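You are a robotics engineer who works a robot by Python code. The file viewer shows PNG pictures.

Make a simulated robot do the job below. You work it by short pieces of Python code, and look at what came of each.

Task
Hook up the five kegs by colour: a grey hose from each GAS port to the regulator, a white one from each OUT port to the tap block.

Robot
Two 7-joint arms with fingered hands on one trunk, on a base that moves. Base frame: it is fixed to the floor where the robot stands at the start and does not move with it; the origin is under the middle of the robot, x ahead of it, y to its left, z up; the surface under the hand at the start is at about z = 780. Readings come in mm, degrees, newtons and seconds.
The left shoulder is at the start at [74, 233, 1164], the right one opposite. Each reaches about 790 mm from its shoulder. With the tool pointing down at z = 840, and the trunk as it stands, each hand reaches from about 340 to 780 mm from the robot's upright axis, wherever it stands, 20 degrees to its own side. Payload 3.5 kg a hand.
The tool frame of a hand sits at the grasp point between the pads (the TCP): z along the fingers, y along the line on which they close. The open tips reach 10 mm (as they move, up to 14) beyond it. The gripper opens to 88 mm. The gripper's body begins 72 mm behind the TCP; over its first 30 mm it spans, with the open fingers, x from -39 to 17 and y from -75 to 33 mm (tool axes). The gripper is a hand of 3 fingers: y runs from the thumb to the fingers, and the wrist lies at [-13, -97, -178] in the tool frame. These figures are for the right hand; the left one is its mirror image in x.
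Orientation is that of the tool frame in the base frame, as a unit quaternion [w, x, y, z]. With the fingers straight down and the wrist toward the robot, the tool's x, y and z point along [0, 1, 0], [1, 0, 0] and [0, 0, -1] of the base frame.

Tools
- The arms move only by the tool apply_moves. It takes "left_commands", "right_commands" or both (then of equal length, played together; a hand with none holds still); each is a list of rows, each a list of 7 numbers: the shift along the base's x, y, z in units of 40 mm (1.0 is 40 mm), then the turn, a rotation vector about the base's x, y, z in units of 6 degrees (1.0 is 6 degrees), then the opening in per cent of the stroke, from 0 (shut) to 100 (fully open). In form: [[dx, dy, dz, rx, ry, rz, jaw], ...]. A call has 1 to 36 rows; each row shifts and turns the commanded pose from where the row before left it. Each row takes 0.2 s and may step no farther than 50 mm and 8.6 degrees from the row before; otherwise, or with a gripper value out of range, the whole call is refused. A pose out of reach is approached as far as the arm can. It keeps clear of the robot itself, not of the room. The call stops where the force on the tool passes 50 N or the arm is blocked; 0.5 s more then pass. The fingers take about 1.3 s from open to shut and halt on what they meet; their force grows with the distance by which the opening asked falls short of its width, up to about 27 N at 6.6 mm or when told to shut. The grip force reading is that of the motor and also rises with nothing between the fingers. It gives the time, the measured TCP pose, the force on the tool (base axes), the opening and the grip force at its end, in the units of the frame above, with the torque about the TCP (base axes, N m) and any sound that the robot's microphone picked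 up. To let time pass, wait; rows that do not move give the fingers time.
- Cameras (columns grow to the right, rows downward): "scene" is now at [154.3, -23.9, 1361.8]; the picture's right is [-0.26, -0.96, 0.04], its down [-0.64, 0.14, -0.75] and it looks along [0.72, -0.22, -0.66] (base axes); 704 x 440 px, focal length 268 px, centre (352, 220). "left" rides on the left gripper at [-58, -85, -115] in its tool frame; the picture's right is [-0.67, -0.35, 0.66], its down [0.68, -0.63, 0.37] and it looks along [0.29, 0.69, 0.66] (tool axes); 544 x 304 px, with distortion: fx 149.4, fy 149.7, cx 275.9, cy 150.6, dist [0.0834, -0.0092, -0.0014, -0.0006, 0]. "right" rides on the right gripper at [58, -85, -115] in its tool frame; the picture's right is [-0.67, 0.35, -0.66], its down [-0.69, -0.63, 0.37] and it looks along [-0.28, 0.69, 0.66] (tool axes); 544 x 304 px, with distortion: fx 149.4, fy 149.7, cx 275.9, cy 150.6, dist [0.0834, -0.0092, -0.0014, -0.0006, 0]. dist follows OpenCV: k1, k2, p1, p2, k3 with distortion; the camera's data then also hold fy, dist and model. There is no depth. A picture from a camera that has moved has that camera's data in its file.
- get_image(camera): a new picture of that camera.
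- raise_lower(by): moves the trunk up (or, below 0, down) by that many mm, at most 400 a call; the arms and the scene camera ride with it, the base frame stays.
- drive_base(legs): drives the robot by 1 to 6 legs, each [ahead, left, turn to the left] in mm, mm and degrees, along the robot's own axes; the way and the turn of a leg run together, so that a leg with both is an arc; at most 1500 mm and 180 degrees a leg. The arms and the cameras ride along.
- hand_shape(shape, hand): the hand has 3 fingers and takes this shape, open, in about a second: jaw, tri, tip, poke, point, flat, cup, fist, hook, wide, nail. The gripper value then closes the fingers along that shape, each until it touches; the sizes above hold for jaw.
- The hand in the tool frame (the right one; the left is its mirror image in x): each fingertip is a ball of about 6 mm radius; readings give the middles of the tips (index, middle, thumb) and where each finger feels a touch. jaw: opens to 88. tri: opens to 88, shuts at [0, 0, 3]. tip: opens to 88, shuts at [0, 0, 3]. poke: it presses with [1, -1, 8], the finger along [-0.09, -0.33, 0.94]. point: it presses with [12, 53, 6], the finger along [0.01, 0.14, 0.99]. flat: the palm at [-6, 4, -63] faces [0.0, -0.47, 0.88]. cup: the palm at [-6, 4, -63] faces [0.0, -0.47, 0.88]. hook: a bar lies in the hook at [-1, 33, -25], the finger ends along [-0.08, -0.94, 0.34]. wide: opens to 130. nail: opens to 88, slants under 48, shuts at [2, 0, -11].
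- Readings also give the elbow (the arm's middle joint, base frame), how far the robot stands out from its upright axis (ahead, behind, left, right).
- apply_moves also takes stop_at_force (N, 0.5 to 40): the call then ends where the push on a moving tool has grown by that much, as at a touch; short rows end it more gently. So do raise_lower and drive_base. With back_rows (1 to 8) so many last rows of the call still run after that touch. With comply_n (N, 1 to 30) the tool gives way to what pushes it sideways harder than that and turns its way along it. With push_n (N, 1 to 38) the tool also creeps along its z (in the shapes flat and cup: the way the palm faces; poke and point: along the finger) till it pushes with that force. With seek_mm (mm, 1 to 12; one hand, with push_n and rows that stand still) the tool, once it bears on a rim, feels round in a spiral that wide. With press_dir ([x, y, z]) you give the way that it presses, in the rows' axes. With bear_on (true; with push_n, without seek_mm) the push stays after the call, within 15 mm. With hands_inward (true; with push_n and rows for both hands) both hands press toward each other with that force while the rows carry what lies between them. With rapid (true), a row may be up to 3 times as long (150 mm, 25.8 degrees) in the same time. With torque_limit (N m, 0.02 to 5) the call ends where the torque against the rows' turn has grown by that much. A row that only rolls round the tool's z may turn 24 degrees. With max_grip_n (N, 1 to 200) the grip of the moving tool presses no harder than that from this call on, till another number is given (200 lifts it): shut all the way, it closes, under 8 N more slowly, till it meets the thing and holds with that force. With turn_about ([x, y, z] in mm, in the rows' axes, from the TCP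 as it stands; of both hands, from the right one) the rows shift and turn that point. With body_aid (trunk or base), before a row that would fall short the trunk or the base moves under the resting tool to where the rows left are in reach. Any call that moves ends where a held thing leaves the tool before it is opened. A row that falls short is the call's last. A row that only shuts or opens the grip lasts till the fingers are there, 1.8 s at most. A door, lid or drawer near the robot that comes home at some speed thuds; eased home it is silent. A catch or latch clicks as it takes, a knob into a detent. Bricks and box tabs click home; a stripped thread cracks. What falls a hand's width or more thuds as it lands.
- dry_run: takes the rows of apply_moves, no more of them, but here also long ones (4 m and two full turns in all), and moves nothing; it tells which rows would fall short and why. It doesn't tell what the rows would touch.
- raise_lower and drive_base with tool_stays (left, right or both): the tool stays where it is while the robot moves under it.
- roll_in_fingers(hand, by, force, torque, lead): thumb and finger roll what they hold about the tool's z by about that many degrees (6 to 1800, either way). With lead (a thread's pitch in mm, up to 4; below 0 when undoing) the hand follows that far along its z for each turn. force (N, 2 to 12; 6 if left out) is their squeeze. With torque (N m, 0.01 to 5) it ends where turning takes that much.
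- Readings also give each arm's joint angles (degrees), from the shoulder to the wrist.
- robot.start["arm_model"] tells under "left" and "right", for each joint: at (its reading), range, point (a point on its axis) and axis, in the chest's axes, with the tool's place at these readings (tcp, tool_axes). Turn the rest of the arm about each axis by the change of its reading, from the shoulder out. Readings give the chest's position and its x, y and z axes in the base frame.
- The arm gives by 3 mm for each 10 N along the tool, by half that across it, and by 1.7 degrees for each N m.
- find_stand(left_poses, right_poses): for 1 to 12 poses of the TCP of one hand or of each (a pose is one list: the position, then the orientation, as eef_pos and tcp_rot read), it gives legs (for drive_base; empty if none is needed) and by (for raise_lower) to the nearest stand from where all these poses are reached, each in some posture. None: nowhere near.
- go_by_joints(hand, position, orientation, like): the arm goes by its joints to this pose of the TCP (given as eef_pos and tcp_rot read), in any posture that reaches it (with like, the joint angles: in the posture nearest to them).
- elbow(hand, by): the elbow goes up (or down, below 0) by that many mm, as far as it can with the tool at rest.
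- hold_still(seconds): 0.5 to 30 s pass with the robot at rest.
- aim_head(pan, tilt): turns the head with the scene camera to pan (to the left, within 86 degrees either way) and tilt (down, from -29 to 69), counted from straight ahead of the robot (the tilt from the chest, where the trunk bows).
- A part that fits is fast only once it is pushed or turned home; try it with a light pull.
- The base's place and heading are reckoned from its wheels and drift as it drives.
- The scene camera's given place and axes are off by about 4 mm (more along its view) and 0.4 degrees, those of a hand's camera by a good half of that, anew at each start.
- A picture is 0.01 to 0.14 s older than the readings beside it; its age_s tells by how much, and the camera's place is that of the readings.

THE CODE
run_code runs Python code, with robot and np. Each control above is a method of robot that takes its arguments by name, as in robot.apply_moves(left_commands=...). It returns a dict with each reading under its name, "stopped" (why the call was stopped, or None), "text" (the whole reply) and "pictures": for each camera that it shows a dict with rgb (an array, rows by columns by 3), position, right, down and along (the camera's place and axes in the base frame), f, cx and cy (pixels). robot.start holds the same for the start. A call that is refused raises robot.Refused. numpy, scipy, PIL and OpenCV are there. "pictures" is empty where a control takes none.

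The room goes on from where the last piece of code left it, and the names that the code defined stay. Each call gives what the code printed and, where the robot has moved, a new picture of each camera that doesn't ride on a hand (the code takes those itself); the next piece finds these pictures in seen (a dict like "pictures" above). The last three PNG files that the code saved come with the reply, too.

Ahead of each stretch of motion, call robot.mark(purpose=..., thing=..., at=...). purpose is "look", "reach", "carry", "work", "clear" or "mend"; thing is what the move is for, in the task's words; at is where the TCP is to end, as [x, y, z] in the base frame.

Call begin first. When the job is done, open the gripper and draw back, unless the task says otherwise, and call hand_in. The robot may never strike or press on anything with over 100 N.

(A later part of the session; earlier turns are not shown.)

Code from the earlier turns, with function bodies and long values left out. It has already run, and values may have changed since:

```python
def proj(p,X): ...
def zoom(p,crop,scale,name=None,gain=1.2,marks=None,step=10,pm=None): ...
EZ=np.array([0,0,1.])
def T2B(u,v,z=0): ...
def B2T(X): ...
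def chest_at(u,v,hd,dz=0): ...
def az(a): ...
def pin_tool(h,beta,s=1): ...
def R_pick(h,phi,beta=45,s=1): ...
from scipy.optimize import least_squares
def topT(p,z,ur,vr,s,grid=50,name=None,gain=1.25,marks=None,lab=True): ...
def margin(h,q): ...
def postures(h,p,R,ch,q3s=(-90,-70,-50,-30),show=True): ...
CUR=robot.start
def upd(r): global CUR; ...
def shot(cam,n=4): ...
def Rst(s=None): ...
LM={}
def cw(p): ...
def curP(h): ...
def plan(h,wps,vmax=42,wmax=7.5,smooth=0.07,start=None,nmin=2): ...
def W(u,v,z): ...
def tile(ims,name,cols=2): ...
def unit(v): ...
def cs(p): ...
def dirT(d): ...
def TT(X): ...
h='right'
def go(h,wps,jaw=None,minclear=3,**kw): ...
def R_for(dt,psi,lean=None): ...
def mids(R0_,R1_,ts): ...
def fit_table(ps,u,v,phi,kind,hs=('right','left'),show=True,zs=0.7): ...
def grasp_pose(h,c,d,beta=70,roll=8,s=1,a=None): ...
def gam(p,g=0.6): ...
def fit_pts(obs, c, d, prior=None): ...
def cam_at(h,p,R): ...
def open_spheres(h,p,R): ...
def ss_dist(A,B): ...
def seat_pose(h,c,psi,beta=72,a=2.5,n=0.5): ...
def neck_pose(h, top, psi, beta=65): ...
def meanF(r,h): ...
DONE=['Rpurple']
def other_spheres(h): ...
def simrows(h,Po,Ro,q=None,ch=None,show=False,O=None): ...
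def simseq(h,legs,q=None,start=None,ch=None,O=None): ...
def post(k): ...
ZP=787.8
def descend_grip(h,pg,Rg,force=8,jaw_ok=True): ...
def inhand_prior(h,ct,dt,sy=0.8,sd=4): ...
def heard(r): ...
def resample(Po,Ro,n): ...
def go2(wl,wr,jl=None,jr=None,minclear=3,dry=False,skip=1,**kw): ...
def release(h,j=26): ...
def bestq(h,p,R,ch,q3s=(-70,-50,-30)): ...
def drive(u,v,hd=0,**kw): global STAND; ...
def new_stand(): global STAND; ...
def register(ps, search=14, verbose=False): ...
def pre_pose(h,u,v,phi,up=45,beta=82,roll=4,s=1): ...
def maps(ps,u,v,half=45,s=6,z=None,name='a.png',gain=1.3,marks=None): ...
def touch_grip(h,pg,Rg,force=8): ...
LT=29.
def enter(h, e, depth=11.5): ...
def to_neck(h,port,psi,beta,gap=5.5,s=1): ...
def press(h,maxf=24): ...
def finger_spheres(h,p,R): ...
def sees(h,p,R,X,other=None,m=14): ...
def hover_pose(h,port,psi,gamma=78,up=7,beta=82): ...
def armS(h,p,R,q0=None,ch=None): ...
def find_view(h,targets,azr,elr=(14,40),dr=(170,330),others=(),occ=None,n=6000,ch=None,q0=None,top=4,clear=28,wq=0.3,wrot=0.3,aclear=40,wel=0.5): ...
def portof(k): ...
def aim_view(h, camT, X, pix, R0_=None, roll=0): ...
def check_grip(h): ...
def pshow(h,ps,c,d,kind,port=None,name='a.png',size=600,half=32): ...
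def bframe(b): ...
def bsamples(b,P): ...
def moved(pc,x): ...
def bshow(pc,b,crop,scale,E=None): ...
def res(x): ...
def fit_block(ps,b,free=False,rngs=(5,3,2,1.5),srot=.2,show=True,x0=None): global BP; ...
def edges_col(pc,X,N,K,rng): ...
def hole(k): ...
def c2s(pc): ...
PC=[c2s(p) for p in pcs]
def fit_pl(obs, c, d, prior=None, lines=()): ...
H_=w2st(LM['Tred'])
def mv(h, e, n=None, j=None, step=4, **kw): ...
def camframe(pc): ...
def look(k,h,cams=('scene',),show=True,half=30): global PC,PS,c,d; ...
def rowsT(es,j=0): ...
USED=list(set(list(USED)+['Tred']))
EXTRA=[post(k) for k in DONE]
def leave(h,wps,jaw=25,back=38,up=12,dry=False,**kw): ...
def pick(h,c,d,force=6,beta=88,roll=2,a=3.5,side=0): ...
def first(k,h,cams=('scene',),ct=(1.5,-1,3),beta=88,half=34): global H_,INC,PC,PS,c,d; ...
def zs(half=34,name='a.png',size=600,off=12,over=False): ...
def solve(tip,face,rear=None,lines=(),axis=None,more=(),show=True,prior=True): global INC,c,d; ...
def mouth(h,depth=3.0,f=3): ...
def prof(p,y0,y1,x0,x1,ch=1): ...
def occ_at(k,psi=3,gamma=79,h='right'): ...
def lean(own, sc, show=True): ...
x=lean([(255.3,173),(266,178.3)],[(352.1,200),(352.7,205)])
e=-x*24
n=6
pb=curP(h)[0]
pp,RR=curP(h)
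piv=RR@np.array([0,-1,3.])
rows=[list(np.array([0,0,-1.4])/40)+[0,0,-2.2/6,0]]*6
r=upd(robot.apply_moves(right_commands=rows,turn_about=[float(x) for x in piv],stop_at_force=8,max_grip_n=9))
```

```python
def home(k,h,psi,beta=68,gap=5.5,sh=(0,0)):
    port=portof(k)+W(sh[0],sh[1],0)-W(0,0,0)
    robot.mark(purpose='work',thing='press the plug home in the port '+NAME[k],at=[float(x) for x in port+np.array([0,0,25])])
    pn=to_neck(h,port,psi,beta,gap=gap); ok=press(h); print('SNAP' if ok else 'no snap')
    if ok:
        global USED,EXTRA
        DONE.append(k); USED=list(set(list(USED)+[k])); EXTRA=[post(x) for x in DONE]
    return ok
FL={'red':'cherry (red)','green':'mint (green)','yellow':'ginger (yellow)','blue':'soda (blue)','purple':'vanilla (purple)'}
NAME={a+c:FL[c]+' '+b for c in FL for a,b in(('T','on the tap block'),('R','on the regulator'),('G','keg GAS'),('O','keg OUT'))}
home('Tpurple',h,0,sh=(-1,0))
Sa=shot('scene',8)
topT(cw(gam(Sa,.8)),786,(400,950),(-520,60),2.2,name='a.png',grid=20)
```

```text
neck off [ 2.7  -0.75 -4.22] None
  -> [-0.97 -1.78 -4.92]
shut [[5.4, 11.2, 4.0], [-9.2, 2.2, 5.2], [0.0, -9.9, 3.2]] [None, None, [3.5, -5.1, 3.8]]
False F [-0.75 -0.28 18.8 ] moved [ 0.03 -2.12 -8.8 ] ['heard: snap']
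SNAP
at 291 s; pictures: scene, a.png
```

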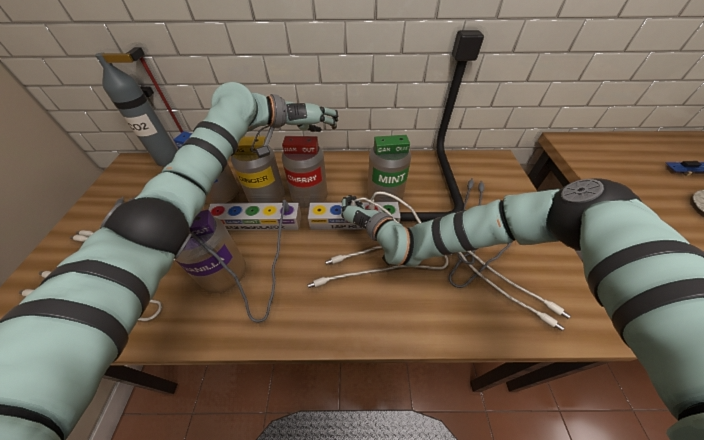

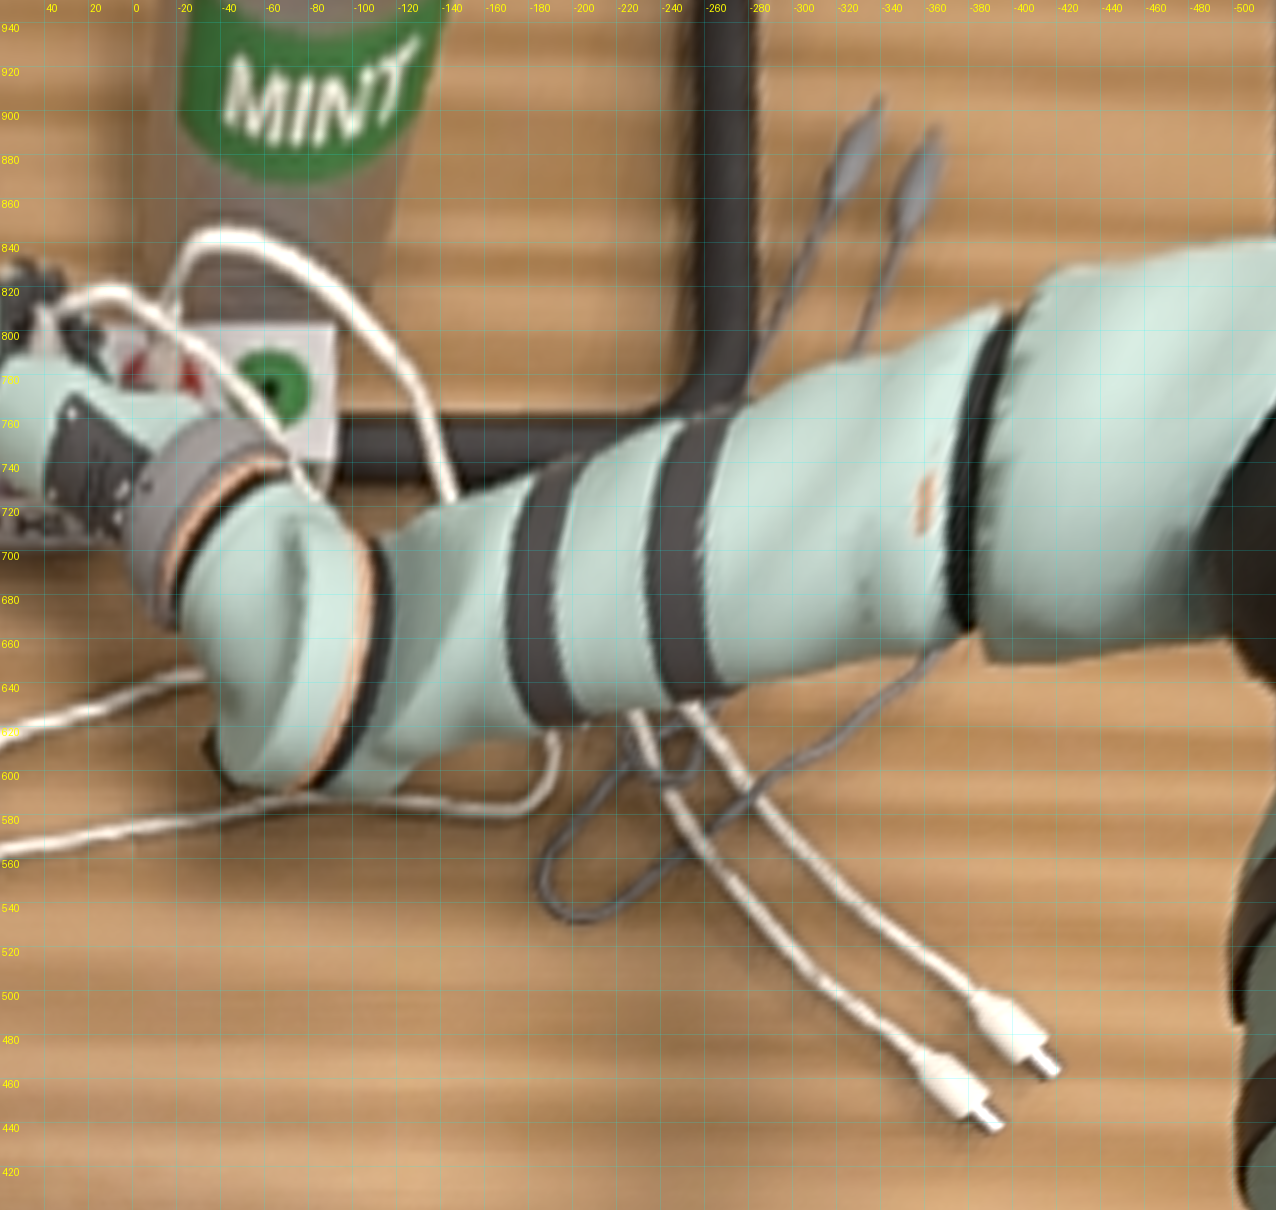

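```python
def R_pg(h,psi,g):
    # fingers down at g=0, forward (azimuth psi) at g=90; the pin then points to psi+180 and down
    return R_pick(h,psi+180,90+g)
def path_pg(h,p0,psi0,g0,p1,psi1,g1,lift=55,n=6):
    out=[]
    for t in np.linspace(0,1,n+1)[1:]:
        p=p0+(p1-p0)*t**1.3; p[2]=p0[2]+(p1[2]-p0[2])*min(1,t*1.6)+lift*np.sin(np.pi*t**.8)
        out.append((p,R_pg(h,psi0+(psi1-psi0)*t,g0+(g1-g0)*t**1.2)))
    return out
def chain(h,base,u,v,phi,k,psi,gamma=78,q3s=(-110,-80,-50,-20),base2=None,top=3):
    ch=chest_at(*base); p0=T2B(u,v,790); res=[]; p1=LM[k]+np.array([0,0,36])
    if base2 is not None: # the hand rides with the base
        dsh=T2B(base2[0],base2[1],0)-T2B(base[0],base[1],0); p1=p1-dsh
    for q in postures(h,p0,R_pg(h,phi-180,-2),ch,q3s=q3s,show=False):
        dl=(psi-(phi-180)+180)%360-180
        for dps in ([dl] if abs(dl)<60 else [dl,dl-360*np.sign(dl)]):
            w=path_pg(h,p0,psi-dps,-2,p1,psi,gamma-90+90); w[-1]=(p1,R_pg(h,psi,gamma))
            Po,Ro=plan(h,w,start=(p0,R_pg(h,phi-180,-2)),vmax=60,wmax=12); s=simrows(h,Po[1:],Ro[1:],q=q,ch=ch)
            if s['err']<.01: res.append((min(s['marg'],margin(h,q)),round(dps),q.round(0).astype(int).tolist(),s['qend'].astype(int).tolist(),s['clear']))
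    res.sort(key=lambda x:-x[0]); print(h,base,(u,v,phi),k,psi,len(res))
    for x in res[:top]: print('    m%d'%x[0],*x[1:])
print(np.abs(R_pg('right',0,78)-R_for(pin_tool('right',78),0)).max(),np.abs(R_pg('left',0,78)-R_for(pin_tool('left',78),0)).max())
chain('right',(110,40,0),455,-376,-130,'Tgreen',-5)
chain('right',(60,-100,0),455,-376,-130,'Tgreen',-5)
chain('left',(90,-330,0),455,-376,-130,'Tgreen',20)
chain('right',(110,-100,0),722,-447,-50,'Tgreen',0)
chain('right',(110,-100,0),879,-332,-25,'Tgreen',0)
```

```text
0.0022538565853163495 0.0022538565853163495
right (110, 40, 0) (455, -376, -130) Tgreen -5 8
    m32 -55 [77, 82, -110, 88, -72, 84, 16] [62, 47, -81, 93, -34, -37, 45] (4, 'post2', 0)
    m32 -55 [56, 82, -80, 88, -87, 95, 18] [80, 46, -107, 93, -31, -52, 70] (4, 'post2', 0)
    m16 -55 [22, 64, -20, 87, 145, -137, -73] [24, -4, 1, 92, 54, -43, -117] (4, 'post2', 0)
right (60, -100, 0) (455, -376, -130) Tgreen -5 8
    m23 -55 [46, 60, -50, 90, 140, -112, -71] [45, 0, -25, 65, 10, -18, -67] (4, 'post2', 0)
    m20 -55 [84, 65, -110, 90, -66, 76, 36] [95, 15, -125, 66, -12, -53, 85] (4, 'post2', 0)
    m18 -55 [64, 66, -80, 90, 146, -91, -86] [49, 8, -39, 66, -9, -19, -31] (4, 'post2', 0)
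left (90, -330, 0) (455, -376, -130) Tgreen 20 3
    m19 -30 [29, 13, -50, 115, 41, -97, 56] [31, 48, -35, 91, -16, -17, -4] (18, 'post2', 2)
    m18 -30 [61, 30, -80, 116, 46, -81, 88] [55, 62, -77, 92, -40, -37, 58] (18, 'post2', 2)
    m15 -30 [92, 27, -110, 116, 41, -64, 118] [91, 55, -132, 91, -27, -65, 96] (18, 'post2', 2)
right (110, -100, 0) (722, -447, -50) Tgreen 0 0
right (110, -100, 0) (879, -332, -25) Tgreen 0 0
at 291 s; pictures: none, as the robot has not moved
```

```python
pp,RR=curP(h); pre,Rp=pre_pose(h,455,-376,-130,up=32,beta=88,roll=2)
wps=[(W(650,-20,925),R_pg(h,8,58)),(W(570,-180,935),R_pg(h,28,35)),(W(480,-335,880),R_pg(h,45,8)),(pre,Rp)]
leave(h,wps,dry=True)
print(go(h,[(pp+np.array([0,0,20])-RR[:,2]*38,RR)]+wps,dry=True))
```

```text
leave 16 {'qend': array([ 72.,  83., -97.,  88., -79.,  96.,  15.]), 'err': 0.0, 'marg': 24, 'clear': (25, 'post2', 2)}
16 rows {'qend': array([ 72.,  83., -97.,  88., -79.,  95.,  15.]), 'err': 0.0, 'marg': 24, 'clear': (13, 'post3', 0)} every row is in reach
True
at 291 s; pictures: scene
```

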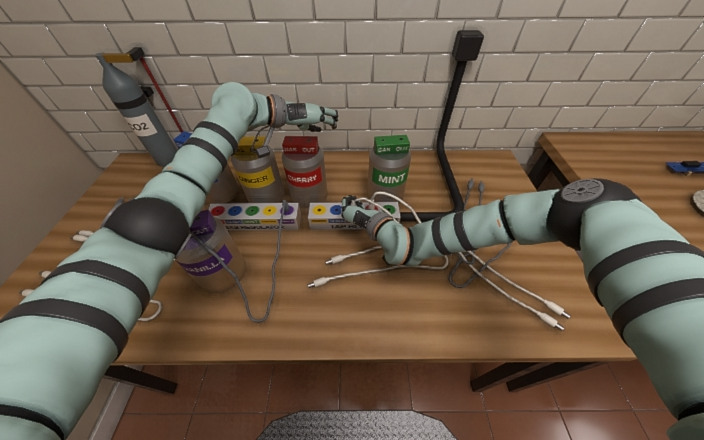

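```python
wps=[(W(660,30,915),R_pg(h,3,58)),(W(610,-60,950),R_pg(h,15,45)),(W(545,-210,935),R_pg(h,30,28)),(W(475,-345,875),R_pg(h,46,6)),(pre,Rp)]
robot.mark(purpose='reach',thing='white hose plug for the mint (green) tap port',at=[float(x) for x in pre])
r=leave(h,wps,jaw=28)
Ra=shot('right'); Sa=shot('scene',8); La=shot('left')
c,d=fit_table([Ra],455,-376,-130,'w'); pshow(h,[Ra],c,d,'w',size=500,half=60)
tile([topT(cw(gam(Sa,.8)),786,(480,900),(-380,200),1.7,grid=20),zoom(gam(La,.8),(370,0,544,130),5.5)],'b.png')
```

```text
t 296.4 stop=None | T [ 456.7 -377.1  822.8] F [ 0.3 -0.1  0. ] w 27.6 gf 0.1 q [  90   82 -123   89  -66   86   12] || right joints allow a turn about the tool's z of: [100.0, -150.0]
fit [(24, 0.52)] sd [1.1 1.  0.7 2.1 1.5]
plug [ 452.2 -376.1  787.8] (-122.9, -0.1)
at 296 s; pictures: scene, a.png, b.png
```

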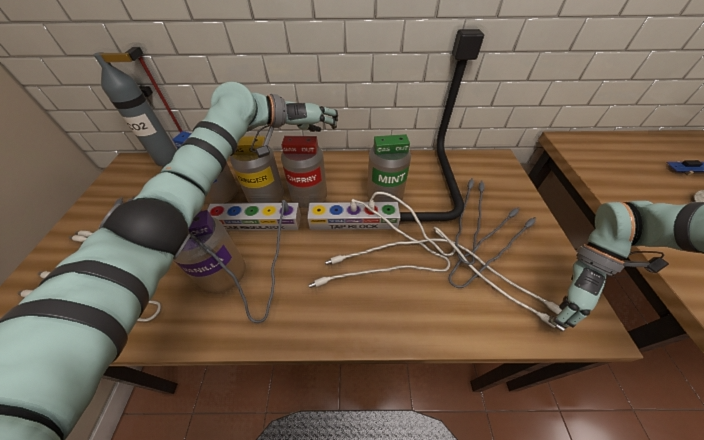

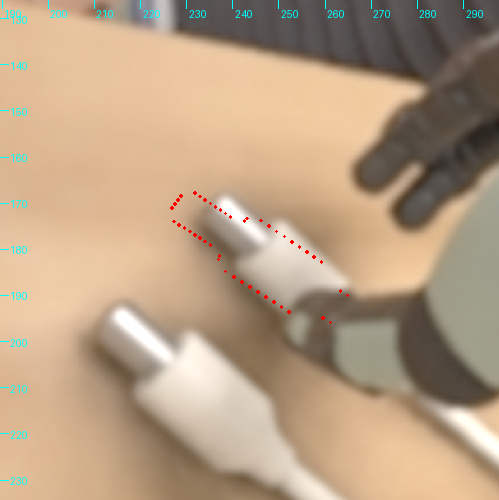

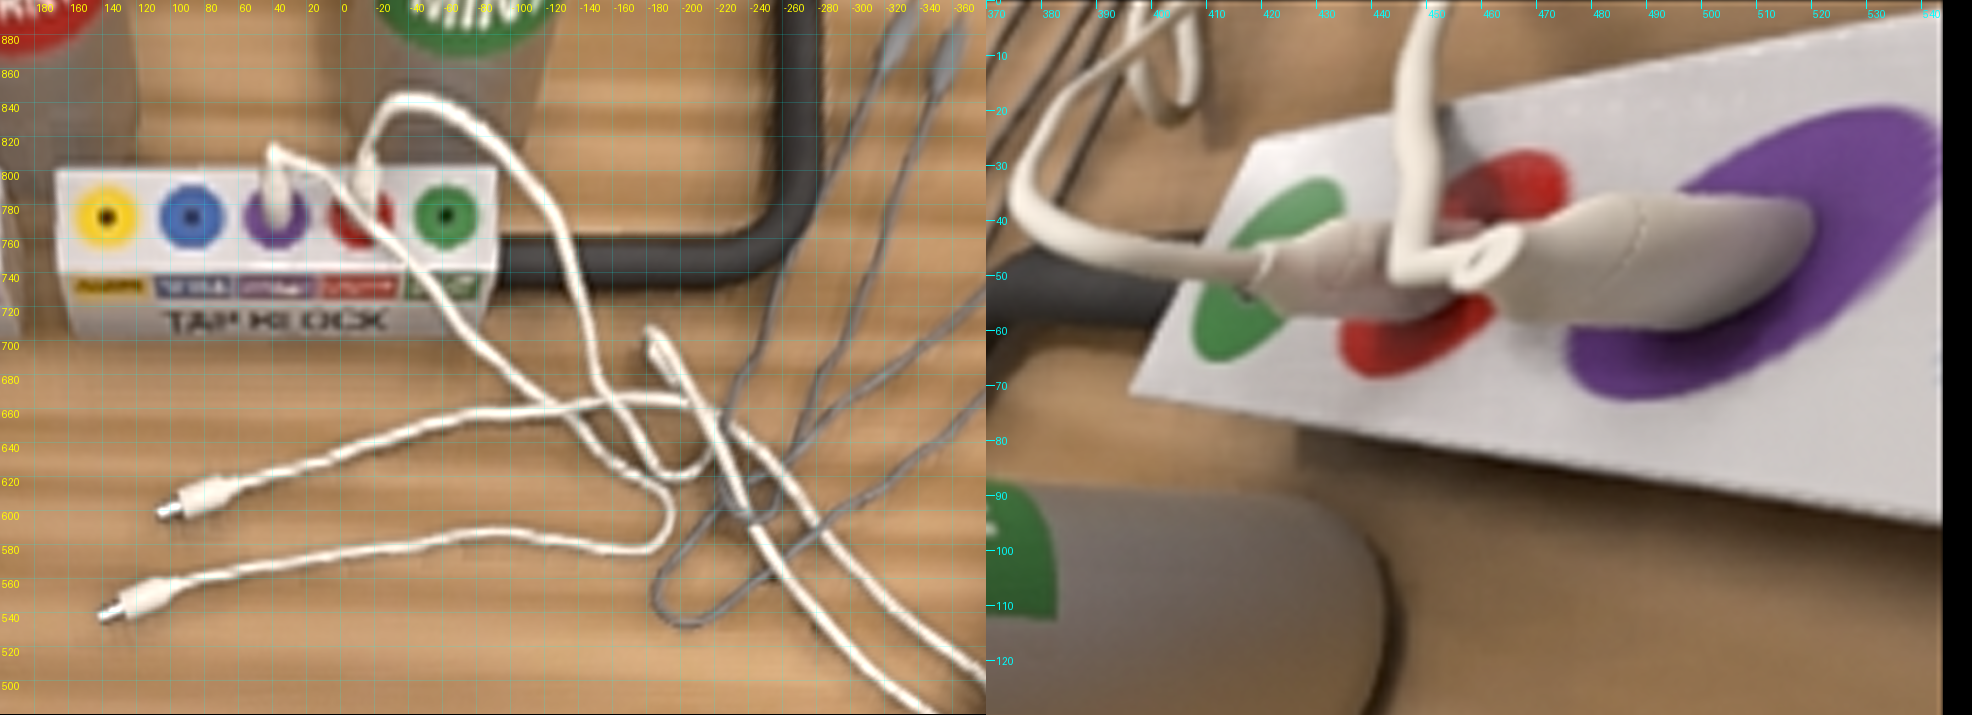

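```python
def tfit(p,tip,face,u,v,phi,kind,refine=True):
    c,d=fit_pts([(cs(p),LT,tip,.6),(cs(p),13,face,.6)],W(u,v,ZP),Rst().T@az(phi),prior=lambda c,d:[(c[2]-ZP)/.3,d[2]/.02])
    t=TT(c); print(t,dirT(d))
    if refine: c,d=fit_table([p],t[0],t[1],dirT(d)[0],kind)
    return c,d
c,d=tfit(Ra,(236.3,172.3),(245.5,179.7),455,-376,-130,'w'); pshow(h,[Ra],c,d,'w',size=500,half=50)
Sa=shot('scene',16)
tile([topT(cw(gam(Sa,.8)),786,(520,720),(-330,-160),4.5,grid=20),zoom(gam(Ra,.8),(200,130,400,304),4.5)],'b.png')
```

```text
res [-1.2 -0.8  1.4  0.8]
[ 455.8 -369.1  787.8] (-127.5, 0.1)
fit [(37, 0.5)] sd [0.5 0.6 0.7 1.9 1.3]
plug [ 455.7 -368.9  787.9] (-128.0, 0.0)
at 296 s; pictures: a.png, b.png
```

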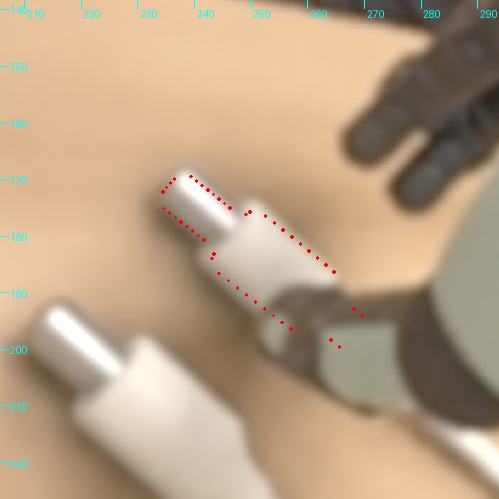

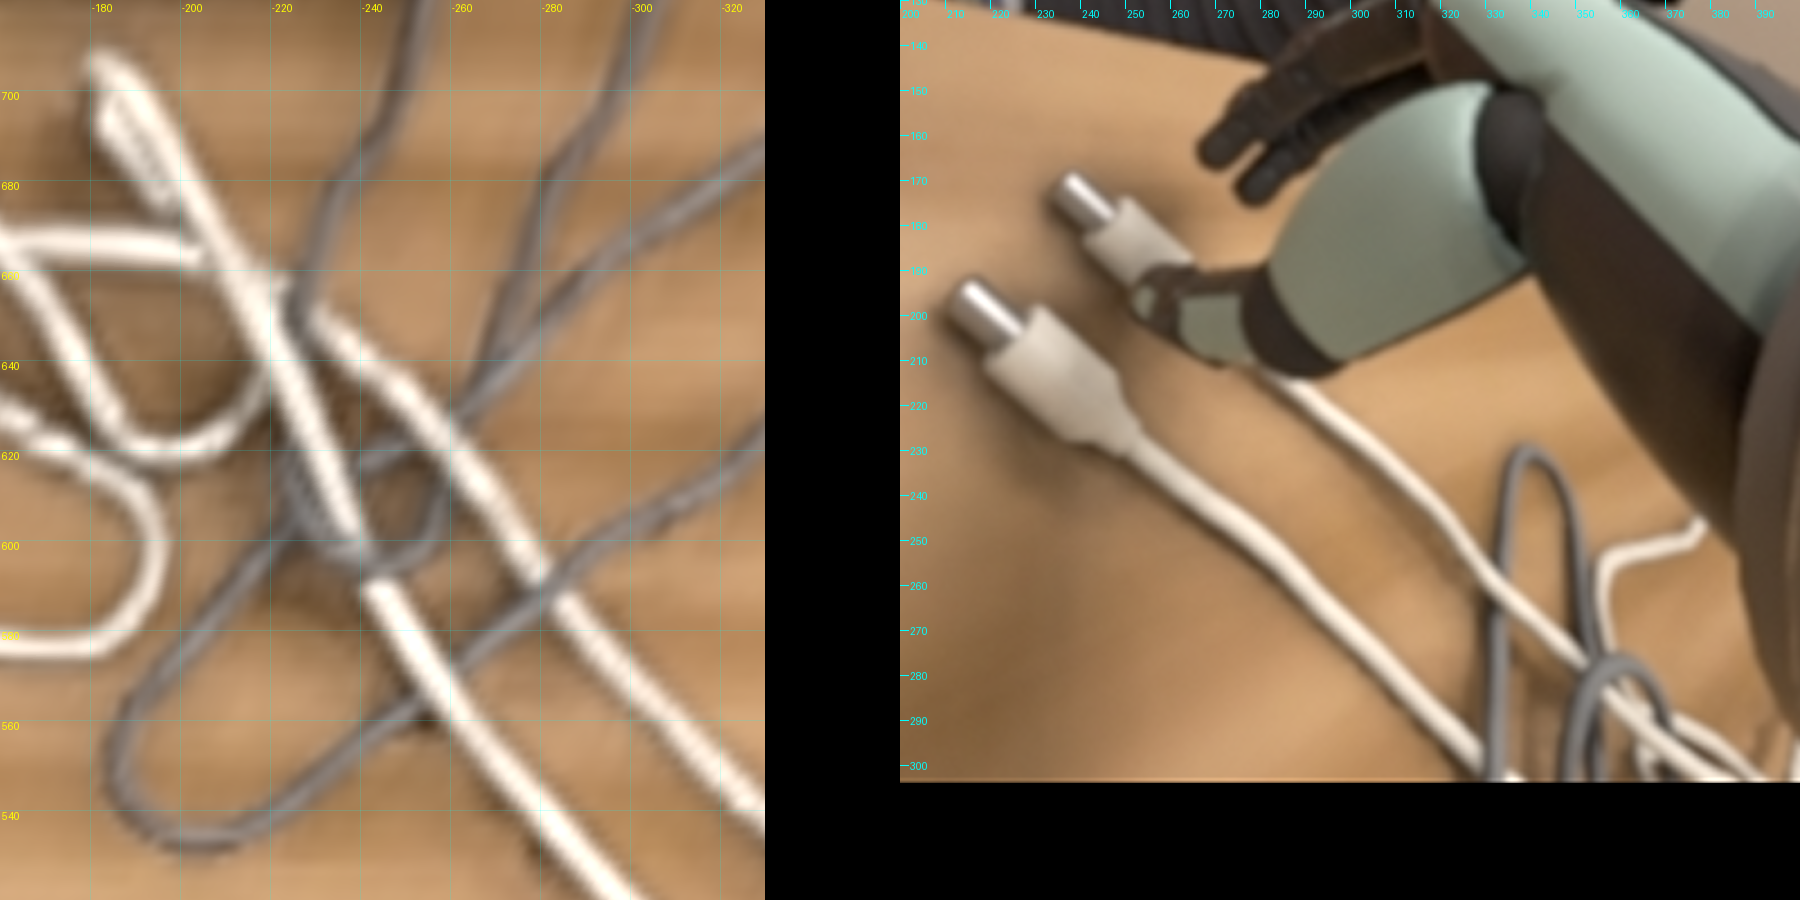

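```python
robot.mark(purpose='reach',thing='white hose plug for the mint (green) tap port',at=[float(x) for x in c])
ct,dt=pick(h,c,d); check_grip(h)
port=portof('Tgreen'); p0,R0_=curP(h)
ph,Rh=hover_pose(h,port,-2,gamma=79,up=10,beta=88)
wps=[(p0+np.array([0,0,30]),R_pg(h,50,2)),(W(490,-300,900),R_pg(h,40,20)),(W(570,-160,965),R_pg(h,22,45)),(W(660,-70,925),R_pg(h,6,68)),(W(700,-55,880),R_pg(h,0,77)),(ph,Rh)]
simseq(h,[('carry',wps)])
robot.mark(purpose='carry',thing='white hose plug to the mint (green) tap port',at=[float(x) for x in ph])
r=go(h,wps,vmax=30,wmax=6.5); print(CUR['right_fingertips'])
first('Tgreen',h,('scene',),ct=(4,0,3.5),half=30)
```

```text
t 297.6 stop=None | T [ 456.  -366.5  796.6] F [-0.6  0.4  0. ] w 27.6 gf 0.0 q [  87   78 -122   88  -65   83   13] || right joints allow a turn about the tool's z of: [200.0, -150.0]
t 299.3 stop=stopped in row 6 (right hand): the force on the tool changed by as much as was asked; the commanded pose now lies on the row's line, as far along as the tool got | T [ 456.7 -367.   790.8] F [-0.5  0.3  2. ] w 24.8 gf 0.1 q [  86   77 -122   87  -65   82   12] || right_touch: [-, -, [4.4, -22.3, 10.3]] ; right joints allow a turn about the tool's z of: [200.0, -150.0] ; stopped in row 6 (right hand): the force on the tool changed by as much as was asked; the commanded pose now lies on the row's line, as far along as the tool got
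off [0.33 0.32 0.33]
t 301.4 stop=None | T [ 456.8 -366.7  790.3] F [ 0.2 -0.2  2.4] w 9.8 gf 5.3 q [  86   77 -122   87  -65   82   12] || right_touch: [[6.2, 8.2, 3.3], [-7.3, 6.7, 2.6], [1.7, -9.2, 3.8]] ; right joints allow a turn about the tool's z of: [200.0, -150.0]
off [ 0.41  0.67 -0.17] [[5.1, 12.0, 3.4], [-8.8, 11.5, 4.1], [-0.1, -11.6, 3.0]]
carry 16 {'qend': array([ 65.,  47., -84.,  91., -41., -35.,  52.]), 'err': 0.0, 'marg': 22, 'clear': (11, 'post2', 0)}
t 306.1 stop=stopped in row 20 (right hand): the held thing left the tool; the commanded pose is now the measured one | T [734.6 -54.9 868.8] F [0.2 0.2 0.2] w 7.8 gf 6.0 q [ 66  49 -85  93 -40 -35  52] || right joints allow a turn about the tool's z of: [140.0, -290.0] ; stopped in row 20 (right hand): the held thing left the tool; the commanded pose is now the measured one
[[3.6, 6.7, 1.7], [-9.3, 6.0, 2.1], [0.9, -4.3, -0.1]]
right 61 shift [ 0.9 -0.8 -1.7] [ 0.05 -0.02 -0.  ]
scene 72 shift [-2. -0.  2.] [-0.05 -0.01  0.06]
rms 0.18 [ 27.7  122.    17.6   21.17  -2.7  -20.95]
right hole [235.4 156.2] tip [239.9 159.7] face [252.  170.3] rear [277.4 192.9]
scene hole [388.5 209.5] tip [389.2 208.5] face [389.8 203.7] rear [391.2 192. ]
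at 307 s; pictures: scene, a.png
```

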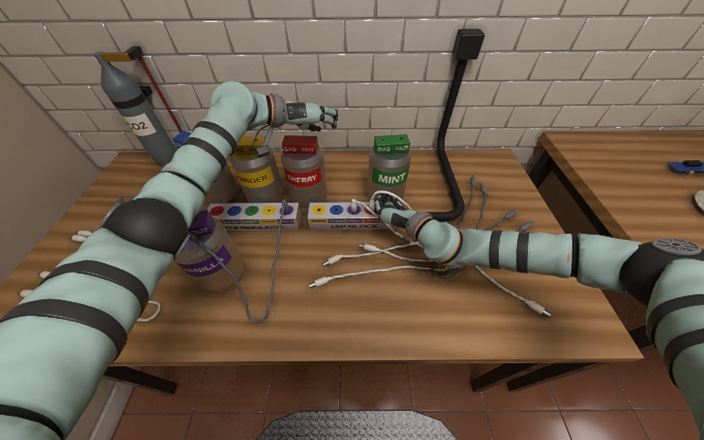

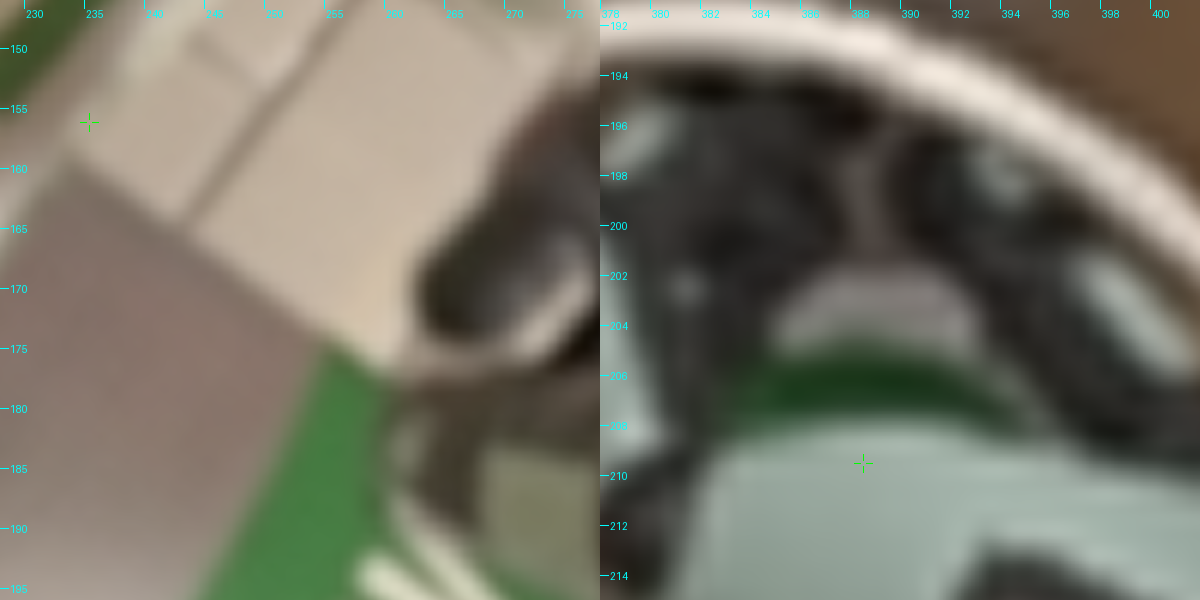

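```python
print(heard(r))
Sa=shot('scene',12); Ra=PS[0]; La=shot('left')
topT(cw(gam(Sa,.8)),786,(440,920),(-440,200),2.3,grid=20,name='a.png')
tile([zoom(gam(Ra,.8),(0,0,544,304),1.7,step=50),zoom(gam(La,.8),(340,0,544,115),4.5)],'b.png')
```

```text
[]
at 307 s; pictures: a.png, b.png
```

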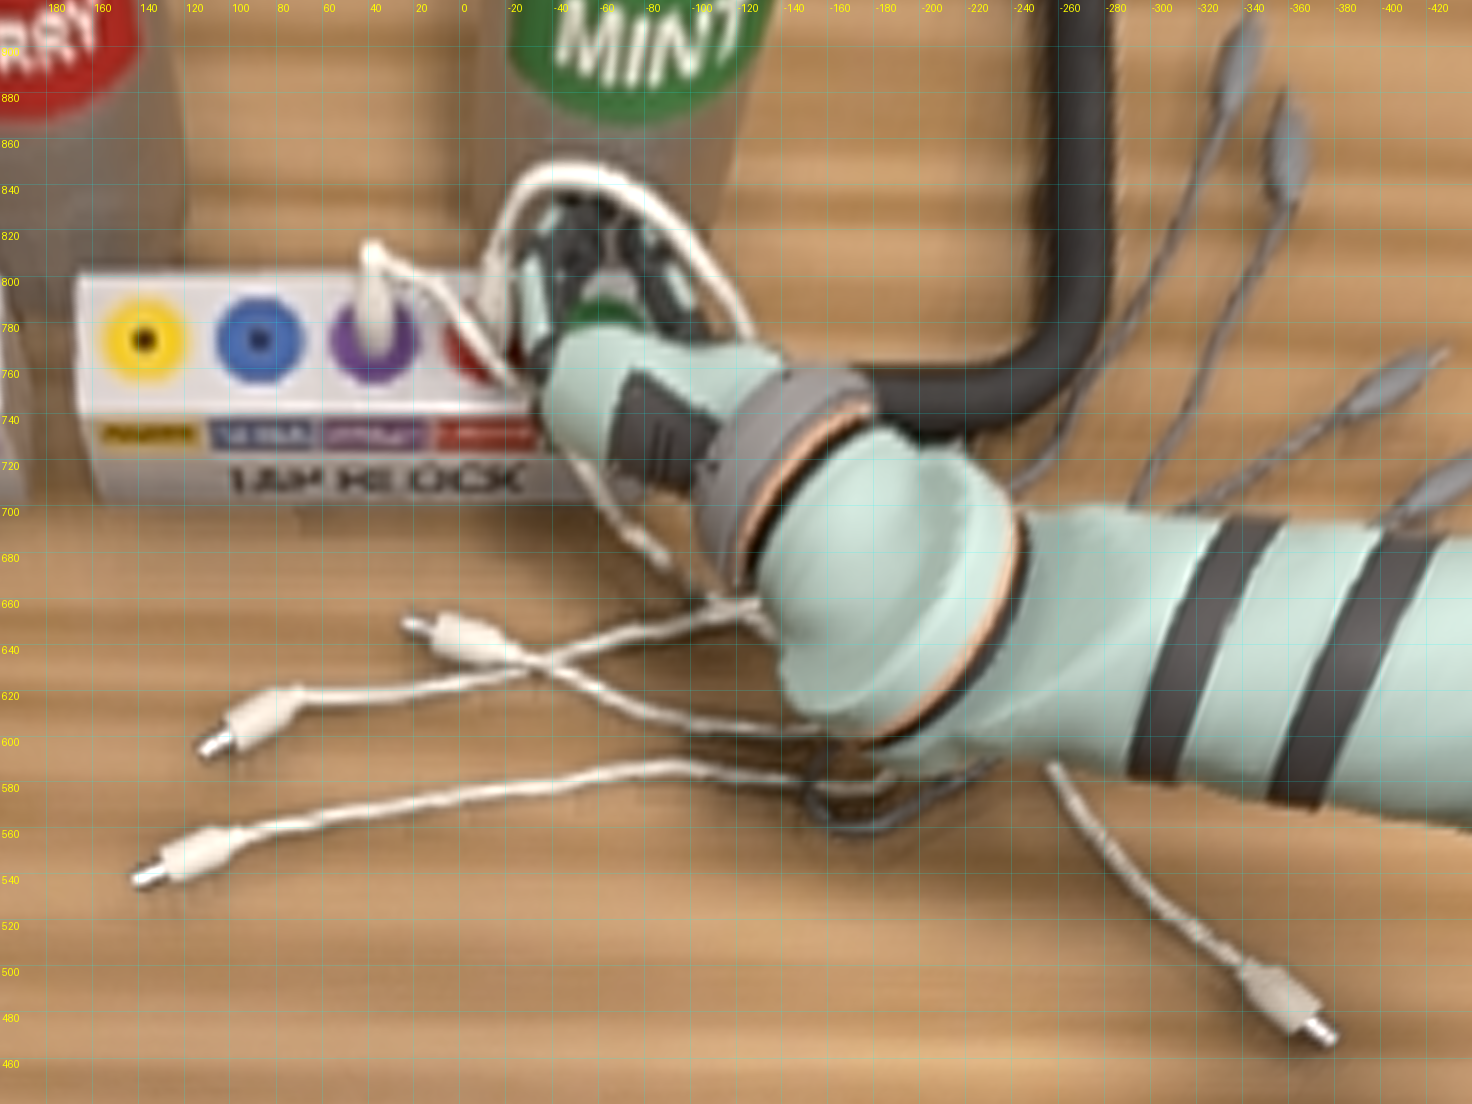

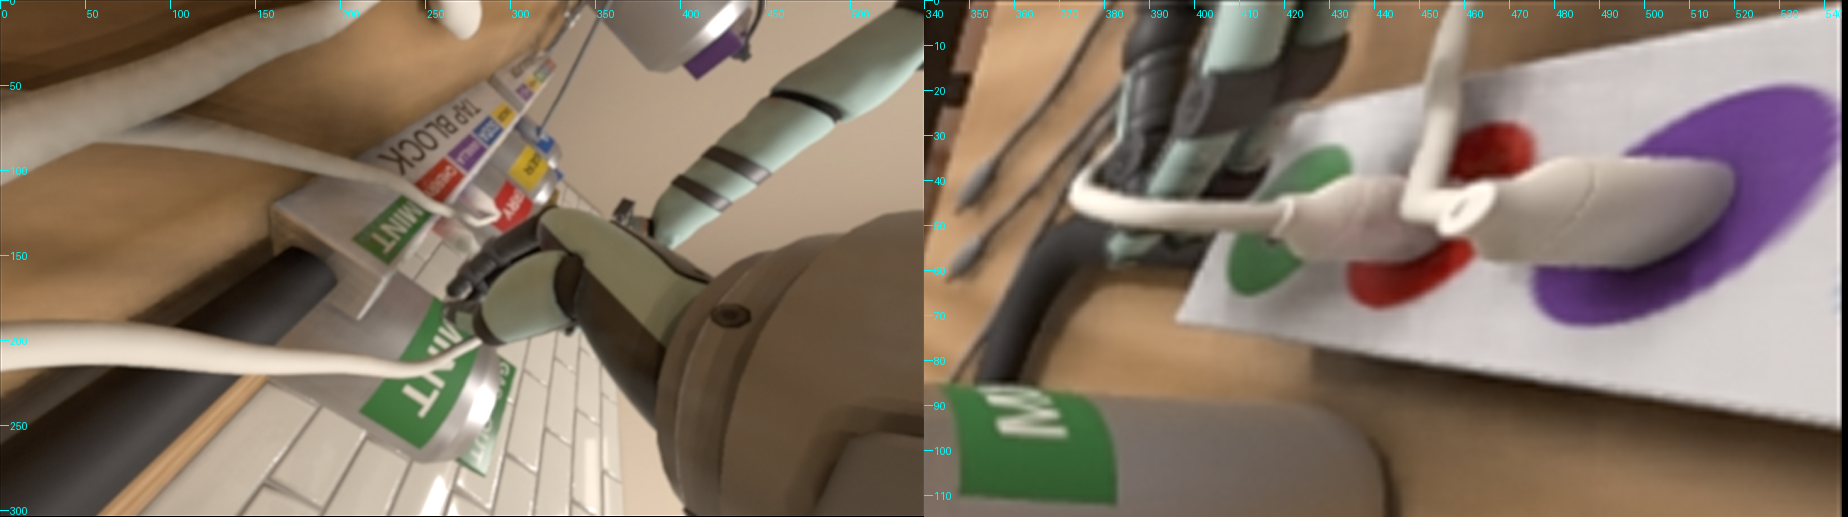

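```python
pp,RR=curP(h); pre,Rp=pre_pose(h,642,-3,77,up=32,beta=88,roll=2)
m=mids(RR,Rp,[.1,.45,.85]); wps=[(W(690,-52,885),m[0]),(W(655,-35,905),m[1]),(W(643,-10,865),m[2]),(pre,Rp)]
simseq(h,[('back',wps)])
robot.mark(purpose='mend',thing='white hose plug that slipped, for the mint (green) tap port',at=[float(x) for x in pre])
r=go(h,wps,jaw=27)
Ra=shot('right'); Sa=shot('scene',8)
def hs(p,u,v,phi,kind,name='a.png'):
    c=W(u,v,ZP); x,y=proj(cs(p),c+8*(Rst().T@az(phi)))[0].round(); 
    tile([zoom(gam(p,.8),(x-38,y-38,x+38,y+38),9,gain=1.25,step=5),zoom(gam(p,.8),(0,0,544,304),2.25,step=0)],name)
hs(Ra,642,-3,77,'w')
```

```text
back 18 {'qend': array([  42.,    9.,  -35.,   94.,   33., -113.,   95.]), 'err': 0.0, 'marg': 30, 'clear': (19, 'post2', 0)}
t 310.5 stop=None | T [642.4  -3.  823.4] F [ 1.1 -1.   0.3] w 21.8 gf 0.0 q [  44   12  -39   95   37 -114  100] || right joints allow a turn about the tool's z of: [50.0, -170.0]
at 310 s; pictures: scene
```

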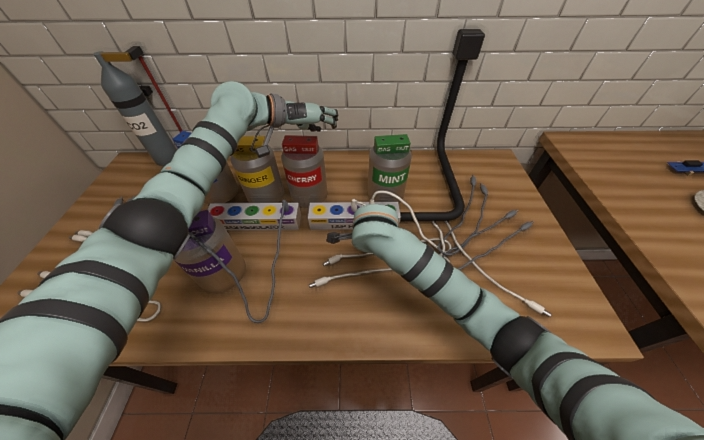

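```python
def hs(p,u,v,phi,kind=None,name='a.png'):
    c=W(u,v,ZP); x,y=proj(cs(p),c+8*(Rst().T@az(phi)))[0].round()
    tile([zoom(gam(p,.8),(x-34,y-34,x+34,y+34),8,gain=1.25,step=5),zoom(gam(p,.8),(130,0,460,304),1.8,step=0)],name)
hs(Ra,642,-3,77)
topT(cw(gam(Sa,.8)),786,(500,820),(-360,-40),3,grid=20,name='b.png')
```

```text
at 310 s; pictures: a.png, b.png
```

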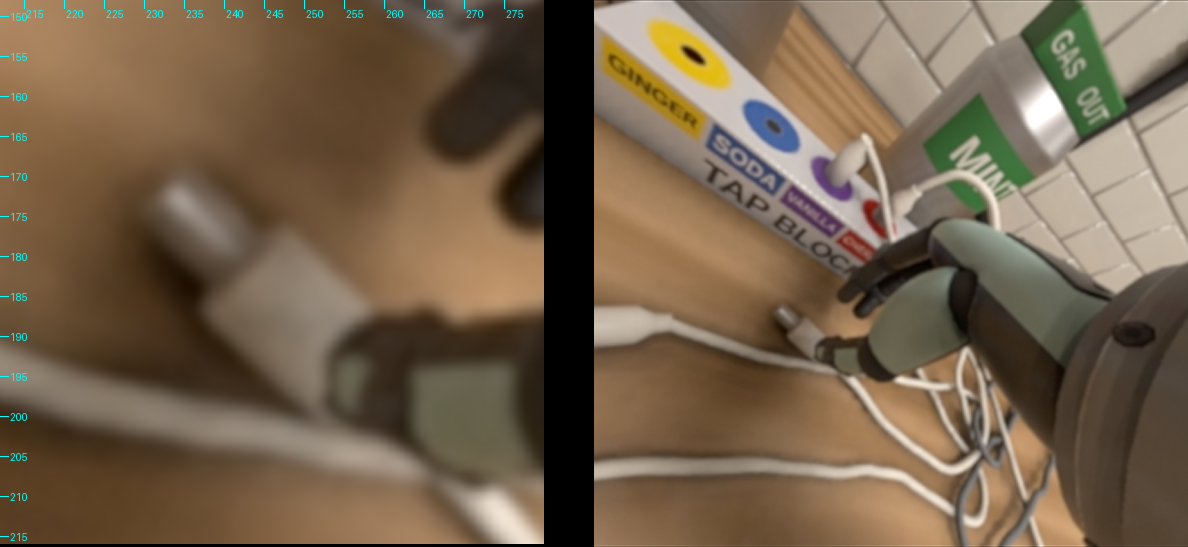

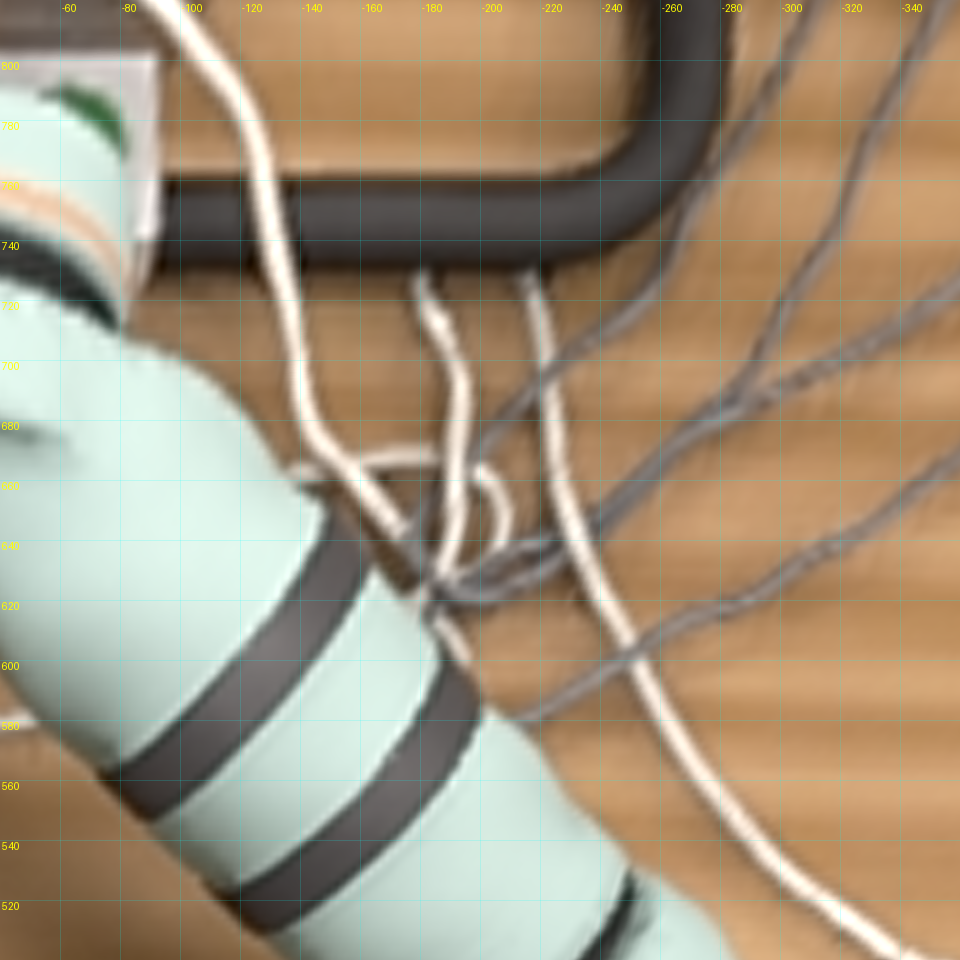

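```python
c,d=tfit(Ra,(233.3,172.5),(242.3,181.7),642,-3,77,'w')
t=TT(c); maps([Ra],t[0]-5,t[1],half=45,s=7,z=784)
```

```text
res [-0.8 -0.7  0.9  0.7]
[637.2  -3.8 787.8] (71.0, 0.0)
fit [(35, 0.67)] sd [0.5 0.6 0.7 2.  1.8]
plug [637.1  -3.8 787.8] (72.7, 0.1)
at 310 s; pictures: a.png
```

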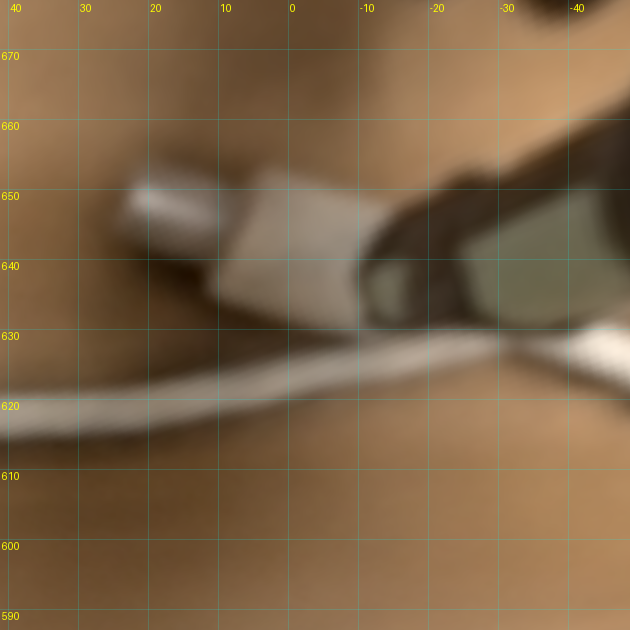

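```python
def pick_slide(h,c,d,s0,force=6,beta=88,roll=2,a=3.5,side=0,side0=None,jaw=None):
    pg,Rg,ct,dt=grasp_pose(h,c,d,beta=beta,roll=roll,a=a); y=unit(Rg[:,1]*np.array([1,1,0])); pg=pg+side*y; dd=unit(d*np.array([1,1,0])); p1=pg+s0*dd+((side0 if side0 is not None else side)-side)*y
    go(h,[(p1+np.array([0,0,20]),Rg),(p1+np.array([0,0,8]),Rg)],vmax=14,minclear=-99,check=False,jaw=jaw)
    r=go(h,[(p1+np.array([0,0,-5]),Rg)],vmax=2.5,stop_at_force=2.5,smooth=0,minclear=-99,check=False)
    off=B2T(curP(h)[0]-p1); print('off',off)
    if off[2]>3.5: raise RuntimeError('stopped high')
    pp=curP(h)[0]; tg=pg.copy(); tg[2]=pp[2]+.8
    r=go(h,[(pp+.8*EZ,Rg),(tg,Rg)],vmax=6,smooth=0,minclear=-99,check=False); print('off',B2T(curP(h)[0]-pg))
    return pg,Rg
d=Rst().T@az(72)
pg,Rg=pick_slide(h,c,d,21,side=1.5,jaw=24)
Rb=shot('right'); hs(Rb,637,-4,72)
```

```text
t 311.7 stop=None | T [644.6  14.7 798.4] F [ 0.1 -0.7 -0.2] w 20.4 gf 0.1 q [  45    8  -41   88   31 -112  105] || right joints allow a turn about the tool's z of: [40.0, -160.0]
t 313.4 stop=stopped in row 6 (right hand): the force on the tool changed by as much as was asked; the commanded pose now lies on the row's line, as far along as the tool got | T [644.9  15.  791.9] F [ 0.2 -0.  -0.1] w 20.3 gf 0.1 q [  45    8  -41   87   30 -110  105] || right joints allow a turn about the tool's z of: [40.0, -160.0] ; stopped in row 6 (right hand): the force on the tool changed by as much as was asked; the commanded pose now lies on the row's line, as far along as the tool got
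off [0.07 0.99 1.43]
t 314.7 stop=None | T [637.7  -5.1 792.8] F [0.5 0.5 0.2] w 20.3 gf 0.1 q [  42   11  -40   92   32 -111  103] || right joints allow a turn about the tool's z of: [40.0, -170.0]
off [-0.72  0.88  2.33]
at 315 s; pictures: scene, a.png
```

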